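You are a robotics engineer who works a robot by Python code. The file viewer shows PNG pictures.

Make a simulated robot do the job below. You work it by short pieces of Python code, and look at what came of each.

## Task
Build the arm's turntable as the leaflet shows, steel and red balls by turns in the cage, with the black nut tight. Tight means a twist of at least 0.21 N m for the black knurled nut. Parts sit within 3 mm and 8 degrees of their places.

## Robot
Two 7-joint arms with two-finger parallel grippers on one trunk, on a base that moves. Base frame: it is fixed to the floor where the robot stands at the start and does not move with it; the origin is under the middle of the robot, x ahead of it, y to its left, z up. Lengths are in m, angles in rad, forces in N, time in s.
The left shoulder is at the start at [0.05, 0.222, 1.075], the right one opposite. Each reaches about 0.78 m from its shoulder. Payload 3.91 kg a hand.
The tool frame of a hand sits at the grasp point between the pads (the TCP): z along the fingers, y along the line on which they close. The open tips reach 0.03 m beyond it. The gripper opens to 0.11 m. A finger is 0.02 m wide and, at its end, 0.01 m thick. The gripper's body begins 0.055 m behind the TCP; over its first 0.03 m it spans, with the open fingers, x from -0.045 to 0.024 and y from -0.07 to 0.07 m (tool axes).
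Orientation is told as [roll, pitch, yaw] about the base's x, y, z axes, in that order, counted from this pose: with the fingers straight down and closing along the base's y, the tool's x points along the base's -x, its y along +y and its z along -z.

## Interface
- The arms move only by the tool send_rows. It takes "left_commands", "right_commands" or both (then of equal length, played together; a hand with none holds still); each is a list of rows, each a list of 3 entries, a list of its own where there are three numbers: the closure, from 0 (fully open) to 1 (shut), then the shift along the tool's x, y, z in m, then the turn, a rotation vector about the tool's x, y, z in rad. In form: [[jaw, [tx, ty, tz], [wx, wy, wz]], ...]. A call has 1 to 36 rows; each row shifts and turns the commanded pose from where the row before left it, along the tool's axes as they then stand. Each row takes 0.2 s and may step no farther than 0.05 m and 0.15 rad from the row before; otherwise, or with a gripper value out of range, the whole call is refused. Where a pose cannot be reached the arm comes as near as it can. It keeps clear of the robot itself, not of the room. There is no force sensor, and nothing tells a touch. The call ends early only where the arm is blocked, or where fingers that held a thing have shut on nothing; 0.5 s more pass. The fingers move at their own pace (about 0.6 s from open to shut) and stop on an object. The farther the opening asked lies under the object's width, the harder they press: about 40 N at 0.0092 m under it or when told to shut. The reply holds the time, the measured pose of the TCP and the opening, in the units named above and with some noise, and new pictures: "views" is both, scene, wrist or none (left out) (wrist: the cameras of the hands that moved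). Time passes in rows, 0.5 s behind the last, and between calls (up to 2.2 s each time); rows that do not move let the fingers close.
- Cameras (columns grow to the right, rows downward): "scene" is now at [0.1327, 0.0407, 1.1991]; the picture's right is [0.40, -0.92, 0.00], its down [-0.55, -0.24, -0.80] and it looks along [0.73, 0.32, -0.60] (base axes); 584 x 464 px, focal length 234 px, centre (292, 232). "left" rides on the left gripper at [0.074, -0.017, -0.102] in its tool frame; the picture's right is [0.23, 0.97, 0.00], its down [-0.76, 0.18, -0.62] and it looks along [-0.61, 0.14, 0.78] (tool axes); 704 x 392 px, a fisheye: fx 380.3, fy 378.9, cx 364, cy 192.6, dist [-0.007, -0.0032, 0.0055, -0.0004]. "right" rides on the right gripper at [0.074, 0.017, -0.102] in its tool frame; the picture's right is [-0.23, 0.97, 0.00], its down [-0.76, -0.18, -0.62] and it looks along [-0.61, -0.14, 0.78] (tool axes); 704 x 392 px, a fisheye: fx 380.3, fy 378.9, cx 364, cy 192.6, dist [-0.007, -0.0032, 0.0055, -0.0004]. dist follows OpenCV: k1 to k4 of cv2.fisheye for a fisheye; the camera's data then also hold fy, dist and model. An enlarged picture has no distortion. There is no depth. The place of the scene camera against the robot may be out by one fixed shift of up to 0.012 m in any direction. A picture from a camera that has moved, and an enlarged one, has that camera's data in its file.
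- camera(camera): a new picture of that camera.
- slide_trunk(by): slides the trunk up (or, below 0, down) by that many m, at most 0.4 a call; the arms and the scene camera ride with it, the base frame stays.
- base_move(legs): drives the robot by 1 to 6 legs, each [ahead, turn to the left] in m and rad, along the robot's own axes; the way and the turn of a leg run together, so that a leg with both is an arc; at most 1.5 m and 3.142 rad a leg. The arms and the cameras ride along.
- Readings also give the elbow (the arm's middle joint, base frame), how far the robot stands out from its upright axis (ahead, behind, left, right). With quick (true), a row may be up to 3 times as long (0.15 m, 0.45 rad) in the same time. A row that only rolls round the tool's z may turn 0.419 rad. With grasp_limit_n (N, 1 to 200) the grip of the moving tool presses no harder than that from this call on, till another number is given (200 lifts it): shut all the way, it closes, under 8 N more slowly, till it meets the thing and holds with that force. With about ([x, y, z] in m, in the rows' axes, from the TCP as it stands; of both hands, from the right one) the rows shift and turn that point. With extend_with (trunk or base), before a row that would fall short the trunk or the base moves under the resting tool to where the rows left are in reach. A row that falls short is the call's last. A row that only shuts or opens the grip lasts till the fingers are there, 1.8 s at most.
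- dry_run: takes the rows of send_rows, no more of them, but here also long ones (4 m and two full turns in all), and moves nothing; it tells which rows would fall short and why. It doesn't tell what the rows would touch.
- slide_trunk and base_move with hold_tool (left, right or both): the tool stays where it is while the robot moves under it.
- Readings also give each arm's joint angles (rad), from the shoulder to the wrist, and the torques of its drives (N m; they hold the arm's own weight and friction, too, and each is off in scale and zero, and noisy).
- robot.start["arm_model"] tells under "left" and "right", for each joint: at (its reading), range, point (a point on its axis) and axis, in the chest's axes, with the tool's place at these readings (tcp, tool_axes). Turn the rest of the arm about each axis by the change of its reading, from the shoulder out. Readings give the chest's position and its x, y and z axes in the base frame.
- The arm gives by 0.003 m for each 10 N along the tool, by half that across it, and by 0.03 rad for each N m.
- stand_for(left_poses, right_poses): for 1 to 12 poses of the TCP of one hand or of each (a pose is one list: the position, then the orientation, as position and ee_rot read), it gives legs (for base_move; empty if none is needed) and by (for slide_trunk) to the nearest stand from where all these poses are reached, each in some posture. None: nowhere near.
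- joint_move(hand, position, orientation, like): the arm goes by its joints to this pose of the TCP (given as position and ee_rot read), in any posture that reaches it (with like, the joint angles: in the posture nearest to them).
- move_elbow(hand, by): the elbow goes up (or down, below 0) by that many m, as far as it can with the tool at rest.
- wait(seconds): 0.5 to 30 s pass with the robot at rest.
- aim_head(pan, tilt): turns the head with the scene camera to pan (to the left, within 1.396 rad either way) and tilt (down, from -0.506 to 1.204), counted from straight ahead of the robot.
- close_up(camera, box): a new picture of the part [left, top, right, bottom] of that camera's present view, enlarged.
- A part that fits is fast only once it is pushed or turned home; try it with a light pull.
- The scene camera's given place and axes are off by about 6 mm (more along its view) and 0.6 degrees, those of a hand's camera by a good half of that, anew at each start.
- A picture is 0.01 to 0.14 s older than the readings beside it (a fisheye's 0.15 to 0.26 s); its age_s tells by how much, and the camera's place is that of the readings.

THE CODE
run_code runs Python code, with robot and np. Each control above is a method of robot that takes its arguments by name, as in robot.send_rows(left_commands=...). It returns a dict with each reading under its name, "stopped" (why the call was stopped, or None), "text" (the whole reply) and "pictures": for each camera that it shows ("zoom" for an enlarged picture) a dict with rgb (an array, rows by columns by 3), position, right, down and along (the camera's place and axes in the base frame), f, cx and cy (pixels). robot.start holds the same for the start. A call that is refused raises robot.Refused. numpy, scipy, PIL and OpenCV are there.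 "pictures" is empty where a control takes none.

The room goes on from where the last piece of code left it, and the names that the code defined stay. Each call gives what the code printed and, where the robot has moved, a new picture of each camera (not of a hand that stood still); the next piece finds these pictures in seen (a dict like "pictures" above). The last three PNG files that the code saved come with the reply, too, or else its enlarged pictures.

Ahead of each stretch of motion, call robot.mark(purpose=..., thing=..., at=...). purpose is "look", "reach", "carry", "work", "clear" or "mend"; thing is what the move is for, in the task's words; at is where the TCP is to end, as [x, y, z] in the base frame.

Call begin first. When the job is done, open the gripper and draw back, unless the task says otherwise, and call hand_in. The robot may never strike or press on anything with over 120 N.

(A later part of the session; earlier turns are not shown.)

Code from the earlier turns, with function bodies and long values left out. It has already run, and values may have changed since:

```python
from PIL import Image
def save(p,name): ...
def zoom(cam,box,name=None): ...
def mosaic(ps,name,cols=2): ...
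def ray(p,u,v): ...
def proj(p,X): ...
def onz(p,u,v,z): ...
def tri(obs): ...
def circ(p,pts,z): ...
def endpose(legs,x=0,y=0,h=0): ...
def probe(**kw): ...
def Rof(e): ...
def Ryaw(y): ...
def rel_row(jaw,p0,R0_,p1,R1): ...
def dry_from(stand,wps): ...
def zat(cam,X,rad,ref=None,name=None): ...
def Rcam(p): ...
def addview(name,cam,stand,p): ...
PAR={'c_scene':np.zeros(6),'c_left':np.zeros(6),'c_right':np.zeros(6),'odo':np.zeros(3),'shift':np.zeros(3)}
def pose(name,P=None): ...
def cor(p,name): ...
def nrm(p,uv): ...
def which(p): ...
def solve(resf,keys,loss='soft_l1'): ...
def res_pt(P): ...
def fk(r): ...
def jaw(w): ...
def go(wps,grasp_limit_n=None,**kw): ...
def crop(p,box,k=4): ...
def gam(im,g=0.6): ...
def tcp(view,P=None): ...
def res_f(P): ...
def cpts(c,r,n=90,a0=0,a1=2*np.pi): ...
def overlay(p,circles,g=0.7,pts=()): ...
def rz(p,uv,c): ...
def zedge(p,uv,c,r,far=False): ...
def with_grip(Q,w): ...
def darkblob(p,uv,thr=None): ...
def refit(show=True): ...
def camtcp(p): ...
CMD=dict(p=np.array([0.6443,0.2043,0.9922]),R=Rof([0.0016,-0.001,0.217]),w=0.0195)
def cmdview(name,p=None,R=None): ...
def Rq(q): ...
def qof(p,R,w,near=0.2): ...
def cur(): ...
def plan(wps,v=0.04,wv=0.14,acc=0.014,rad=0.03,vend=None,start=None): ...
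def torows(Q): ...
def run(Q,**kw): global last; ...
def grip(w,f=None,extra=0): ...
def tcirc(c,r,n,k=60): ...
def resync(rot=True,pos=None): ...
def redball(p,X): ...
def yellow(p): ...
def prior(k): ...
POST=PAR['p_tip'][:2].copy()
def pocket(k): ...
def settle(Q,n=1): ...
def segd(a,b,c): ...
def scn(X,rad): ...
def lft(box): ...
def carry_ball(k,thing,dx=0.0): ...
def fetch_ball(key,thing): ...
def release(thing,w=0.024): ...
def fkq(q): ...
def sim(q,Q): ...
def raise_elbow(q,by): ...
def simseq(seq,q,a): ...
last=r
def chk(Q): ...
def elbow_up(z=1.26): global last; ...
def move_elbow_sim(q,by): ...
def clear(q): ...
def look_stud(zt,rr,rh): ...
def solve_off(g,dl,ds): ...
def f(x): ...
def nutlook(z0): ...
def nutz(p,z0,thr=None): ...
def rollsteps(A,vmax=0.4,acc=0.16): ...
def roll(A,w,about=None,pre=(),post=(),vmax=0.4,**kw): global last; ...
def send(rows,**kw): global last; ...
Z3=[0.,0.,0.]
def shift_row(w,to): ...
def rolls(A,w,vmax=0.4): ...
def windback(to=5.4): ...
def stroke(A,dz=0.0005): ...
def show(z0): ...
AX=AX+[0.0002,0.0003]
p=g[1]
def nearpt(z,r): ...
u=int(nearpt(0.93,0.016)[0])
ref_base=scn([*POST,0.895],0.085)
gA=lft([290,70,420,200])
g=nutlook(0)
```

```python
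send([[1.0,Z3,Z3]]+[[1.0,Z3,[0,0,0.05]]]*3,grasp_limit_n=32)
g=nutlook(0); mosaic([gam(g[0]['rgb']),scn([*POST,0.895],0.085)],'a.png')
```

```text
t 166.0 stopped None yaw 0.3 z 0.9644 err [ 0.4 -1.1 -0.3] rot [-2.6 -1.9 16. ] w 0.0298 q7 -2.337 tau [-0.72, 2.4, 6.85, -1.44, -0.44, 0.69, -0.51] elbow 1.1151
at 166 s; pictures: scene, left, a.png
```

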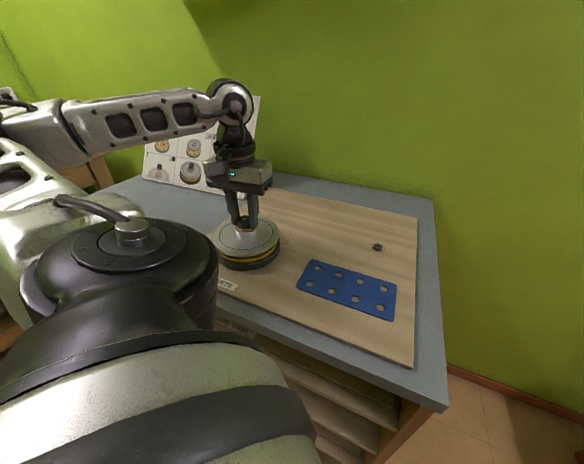

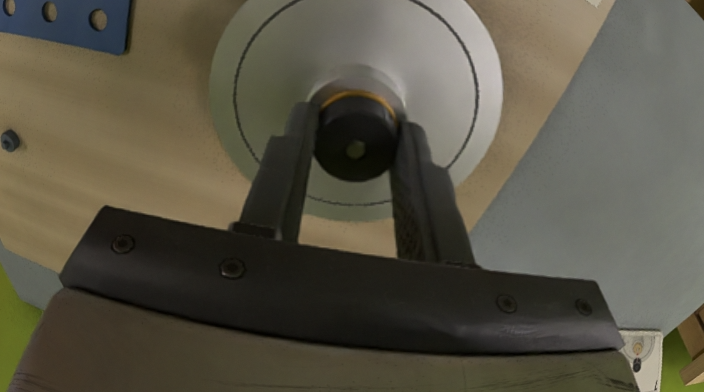

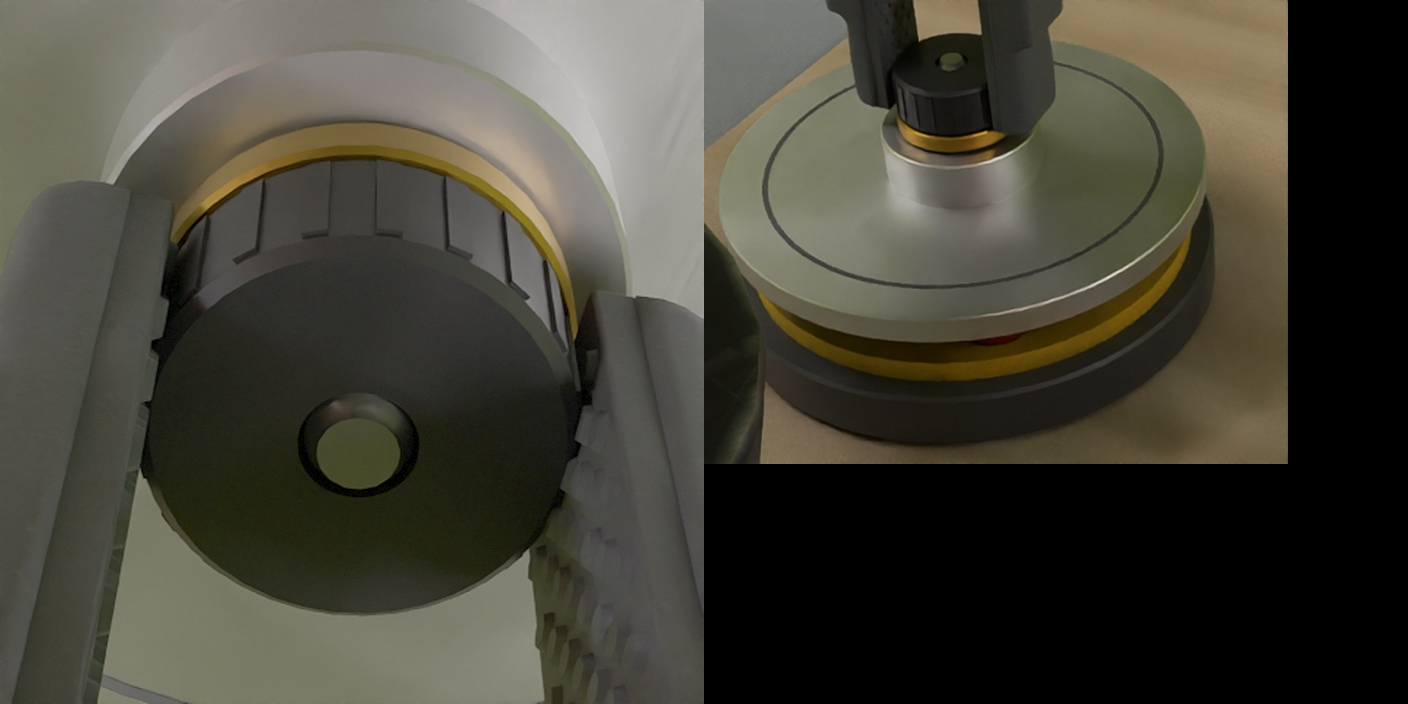

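```python
before=g[1]
a=CMD['p'].copy(); robot.mark(purpose='clear',thing='black nut',at=[a[0],a[1],1.09])
q=cur(); q[4]=0.06
Q=np.vstack([q,plan([[a[0],a[1],1.09,q[3],0.08]],start=q)])
r=run(chk(Q),grasp_limit_n=200)
after=scn([*POST,0.945],0.03); print(nutz(after,0.9455))
mosaic([gam(before['rgb']),gam(after['rgb']),gam(scn([*POST,0.9],0.09)['rgb'],0.7),zoom('scene',[135,80,435,340])],'a.png')
for k in ('plug',):
    p=scn(PAR['p_'+k],0.03); Image.fromarray(overlay(p,[],pts=[PAR['p_'+k]])).save('b.png')
```

```text
t 168.1 n 7 cmd [0.4796 0.3345 1.09  ] 0.3 w 0.0787 | err read [-0.6 -0.6 -0.9] cam [ 0.1  0.5 -1.5] fk [ 0.7  0.1 -1.1] rot [-1.  -3.5 -0. ] [-2.5 -0.4  1.8] 
   q [0.93, 2.26, -0.585, 1.943, -1.023, 1.82, -2.435] tau [-0.08, 5.29, 6.27, -3.45, 0.0, -0.12, 0.03] chest z 1.0763
[18.5273  0.9464 -0.0003]
at 168 s; pictures: scene, left, a.png, b.png
```

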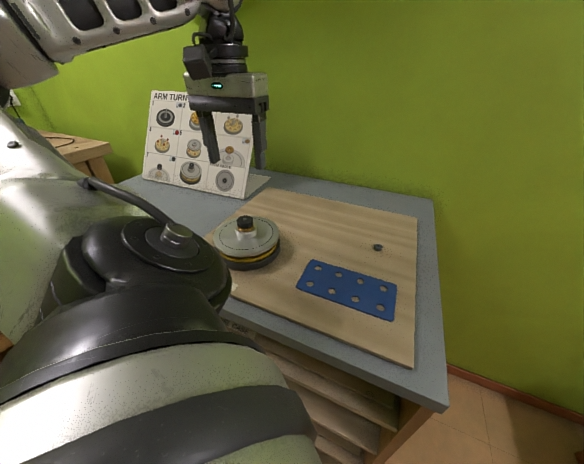

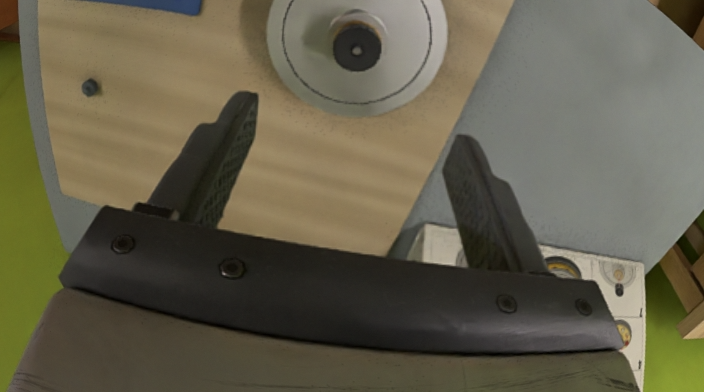

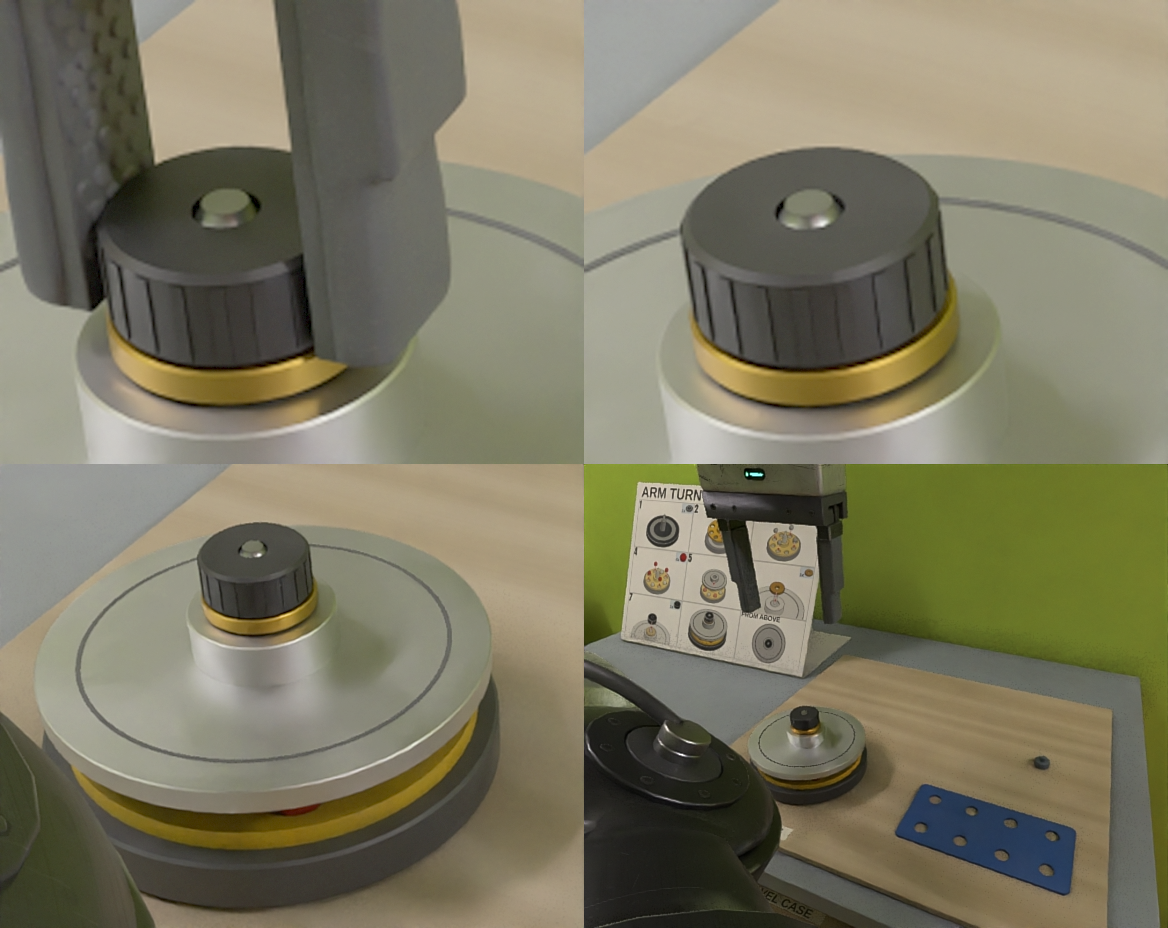

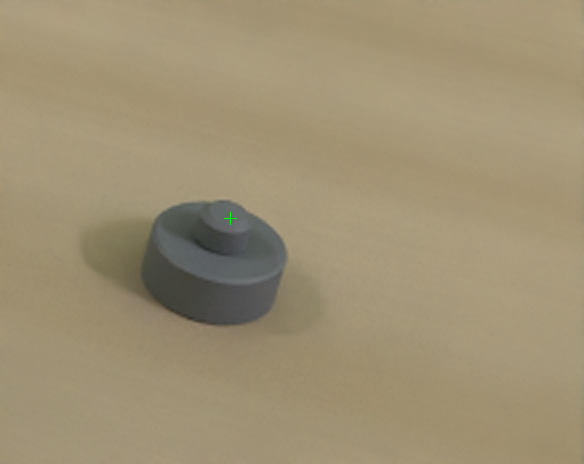

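Request:
hand_in()

```text
Handed in.
```

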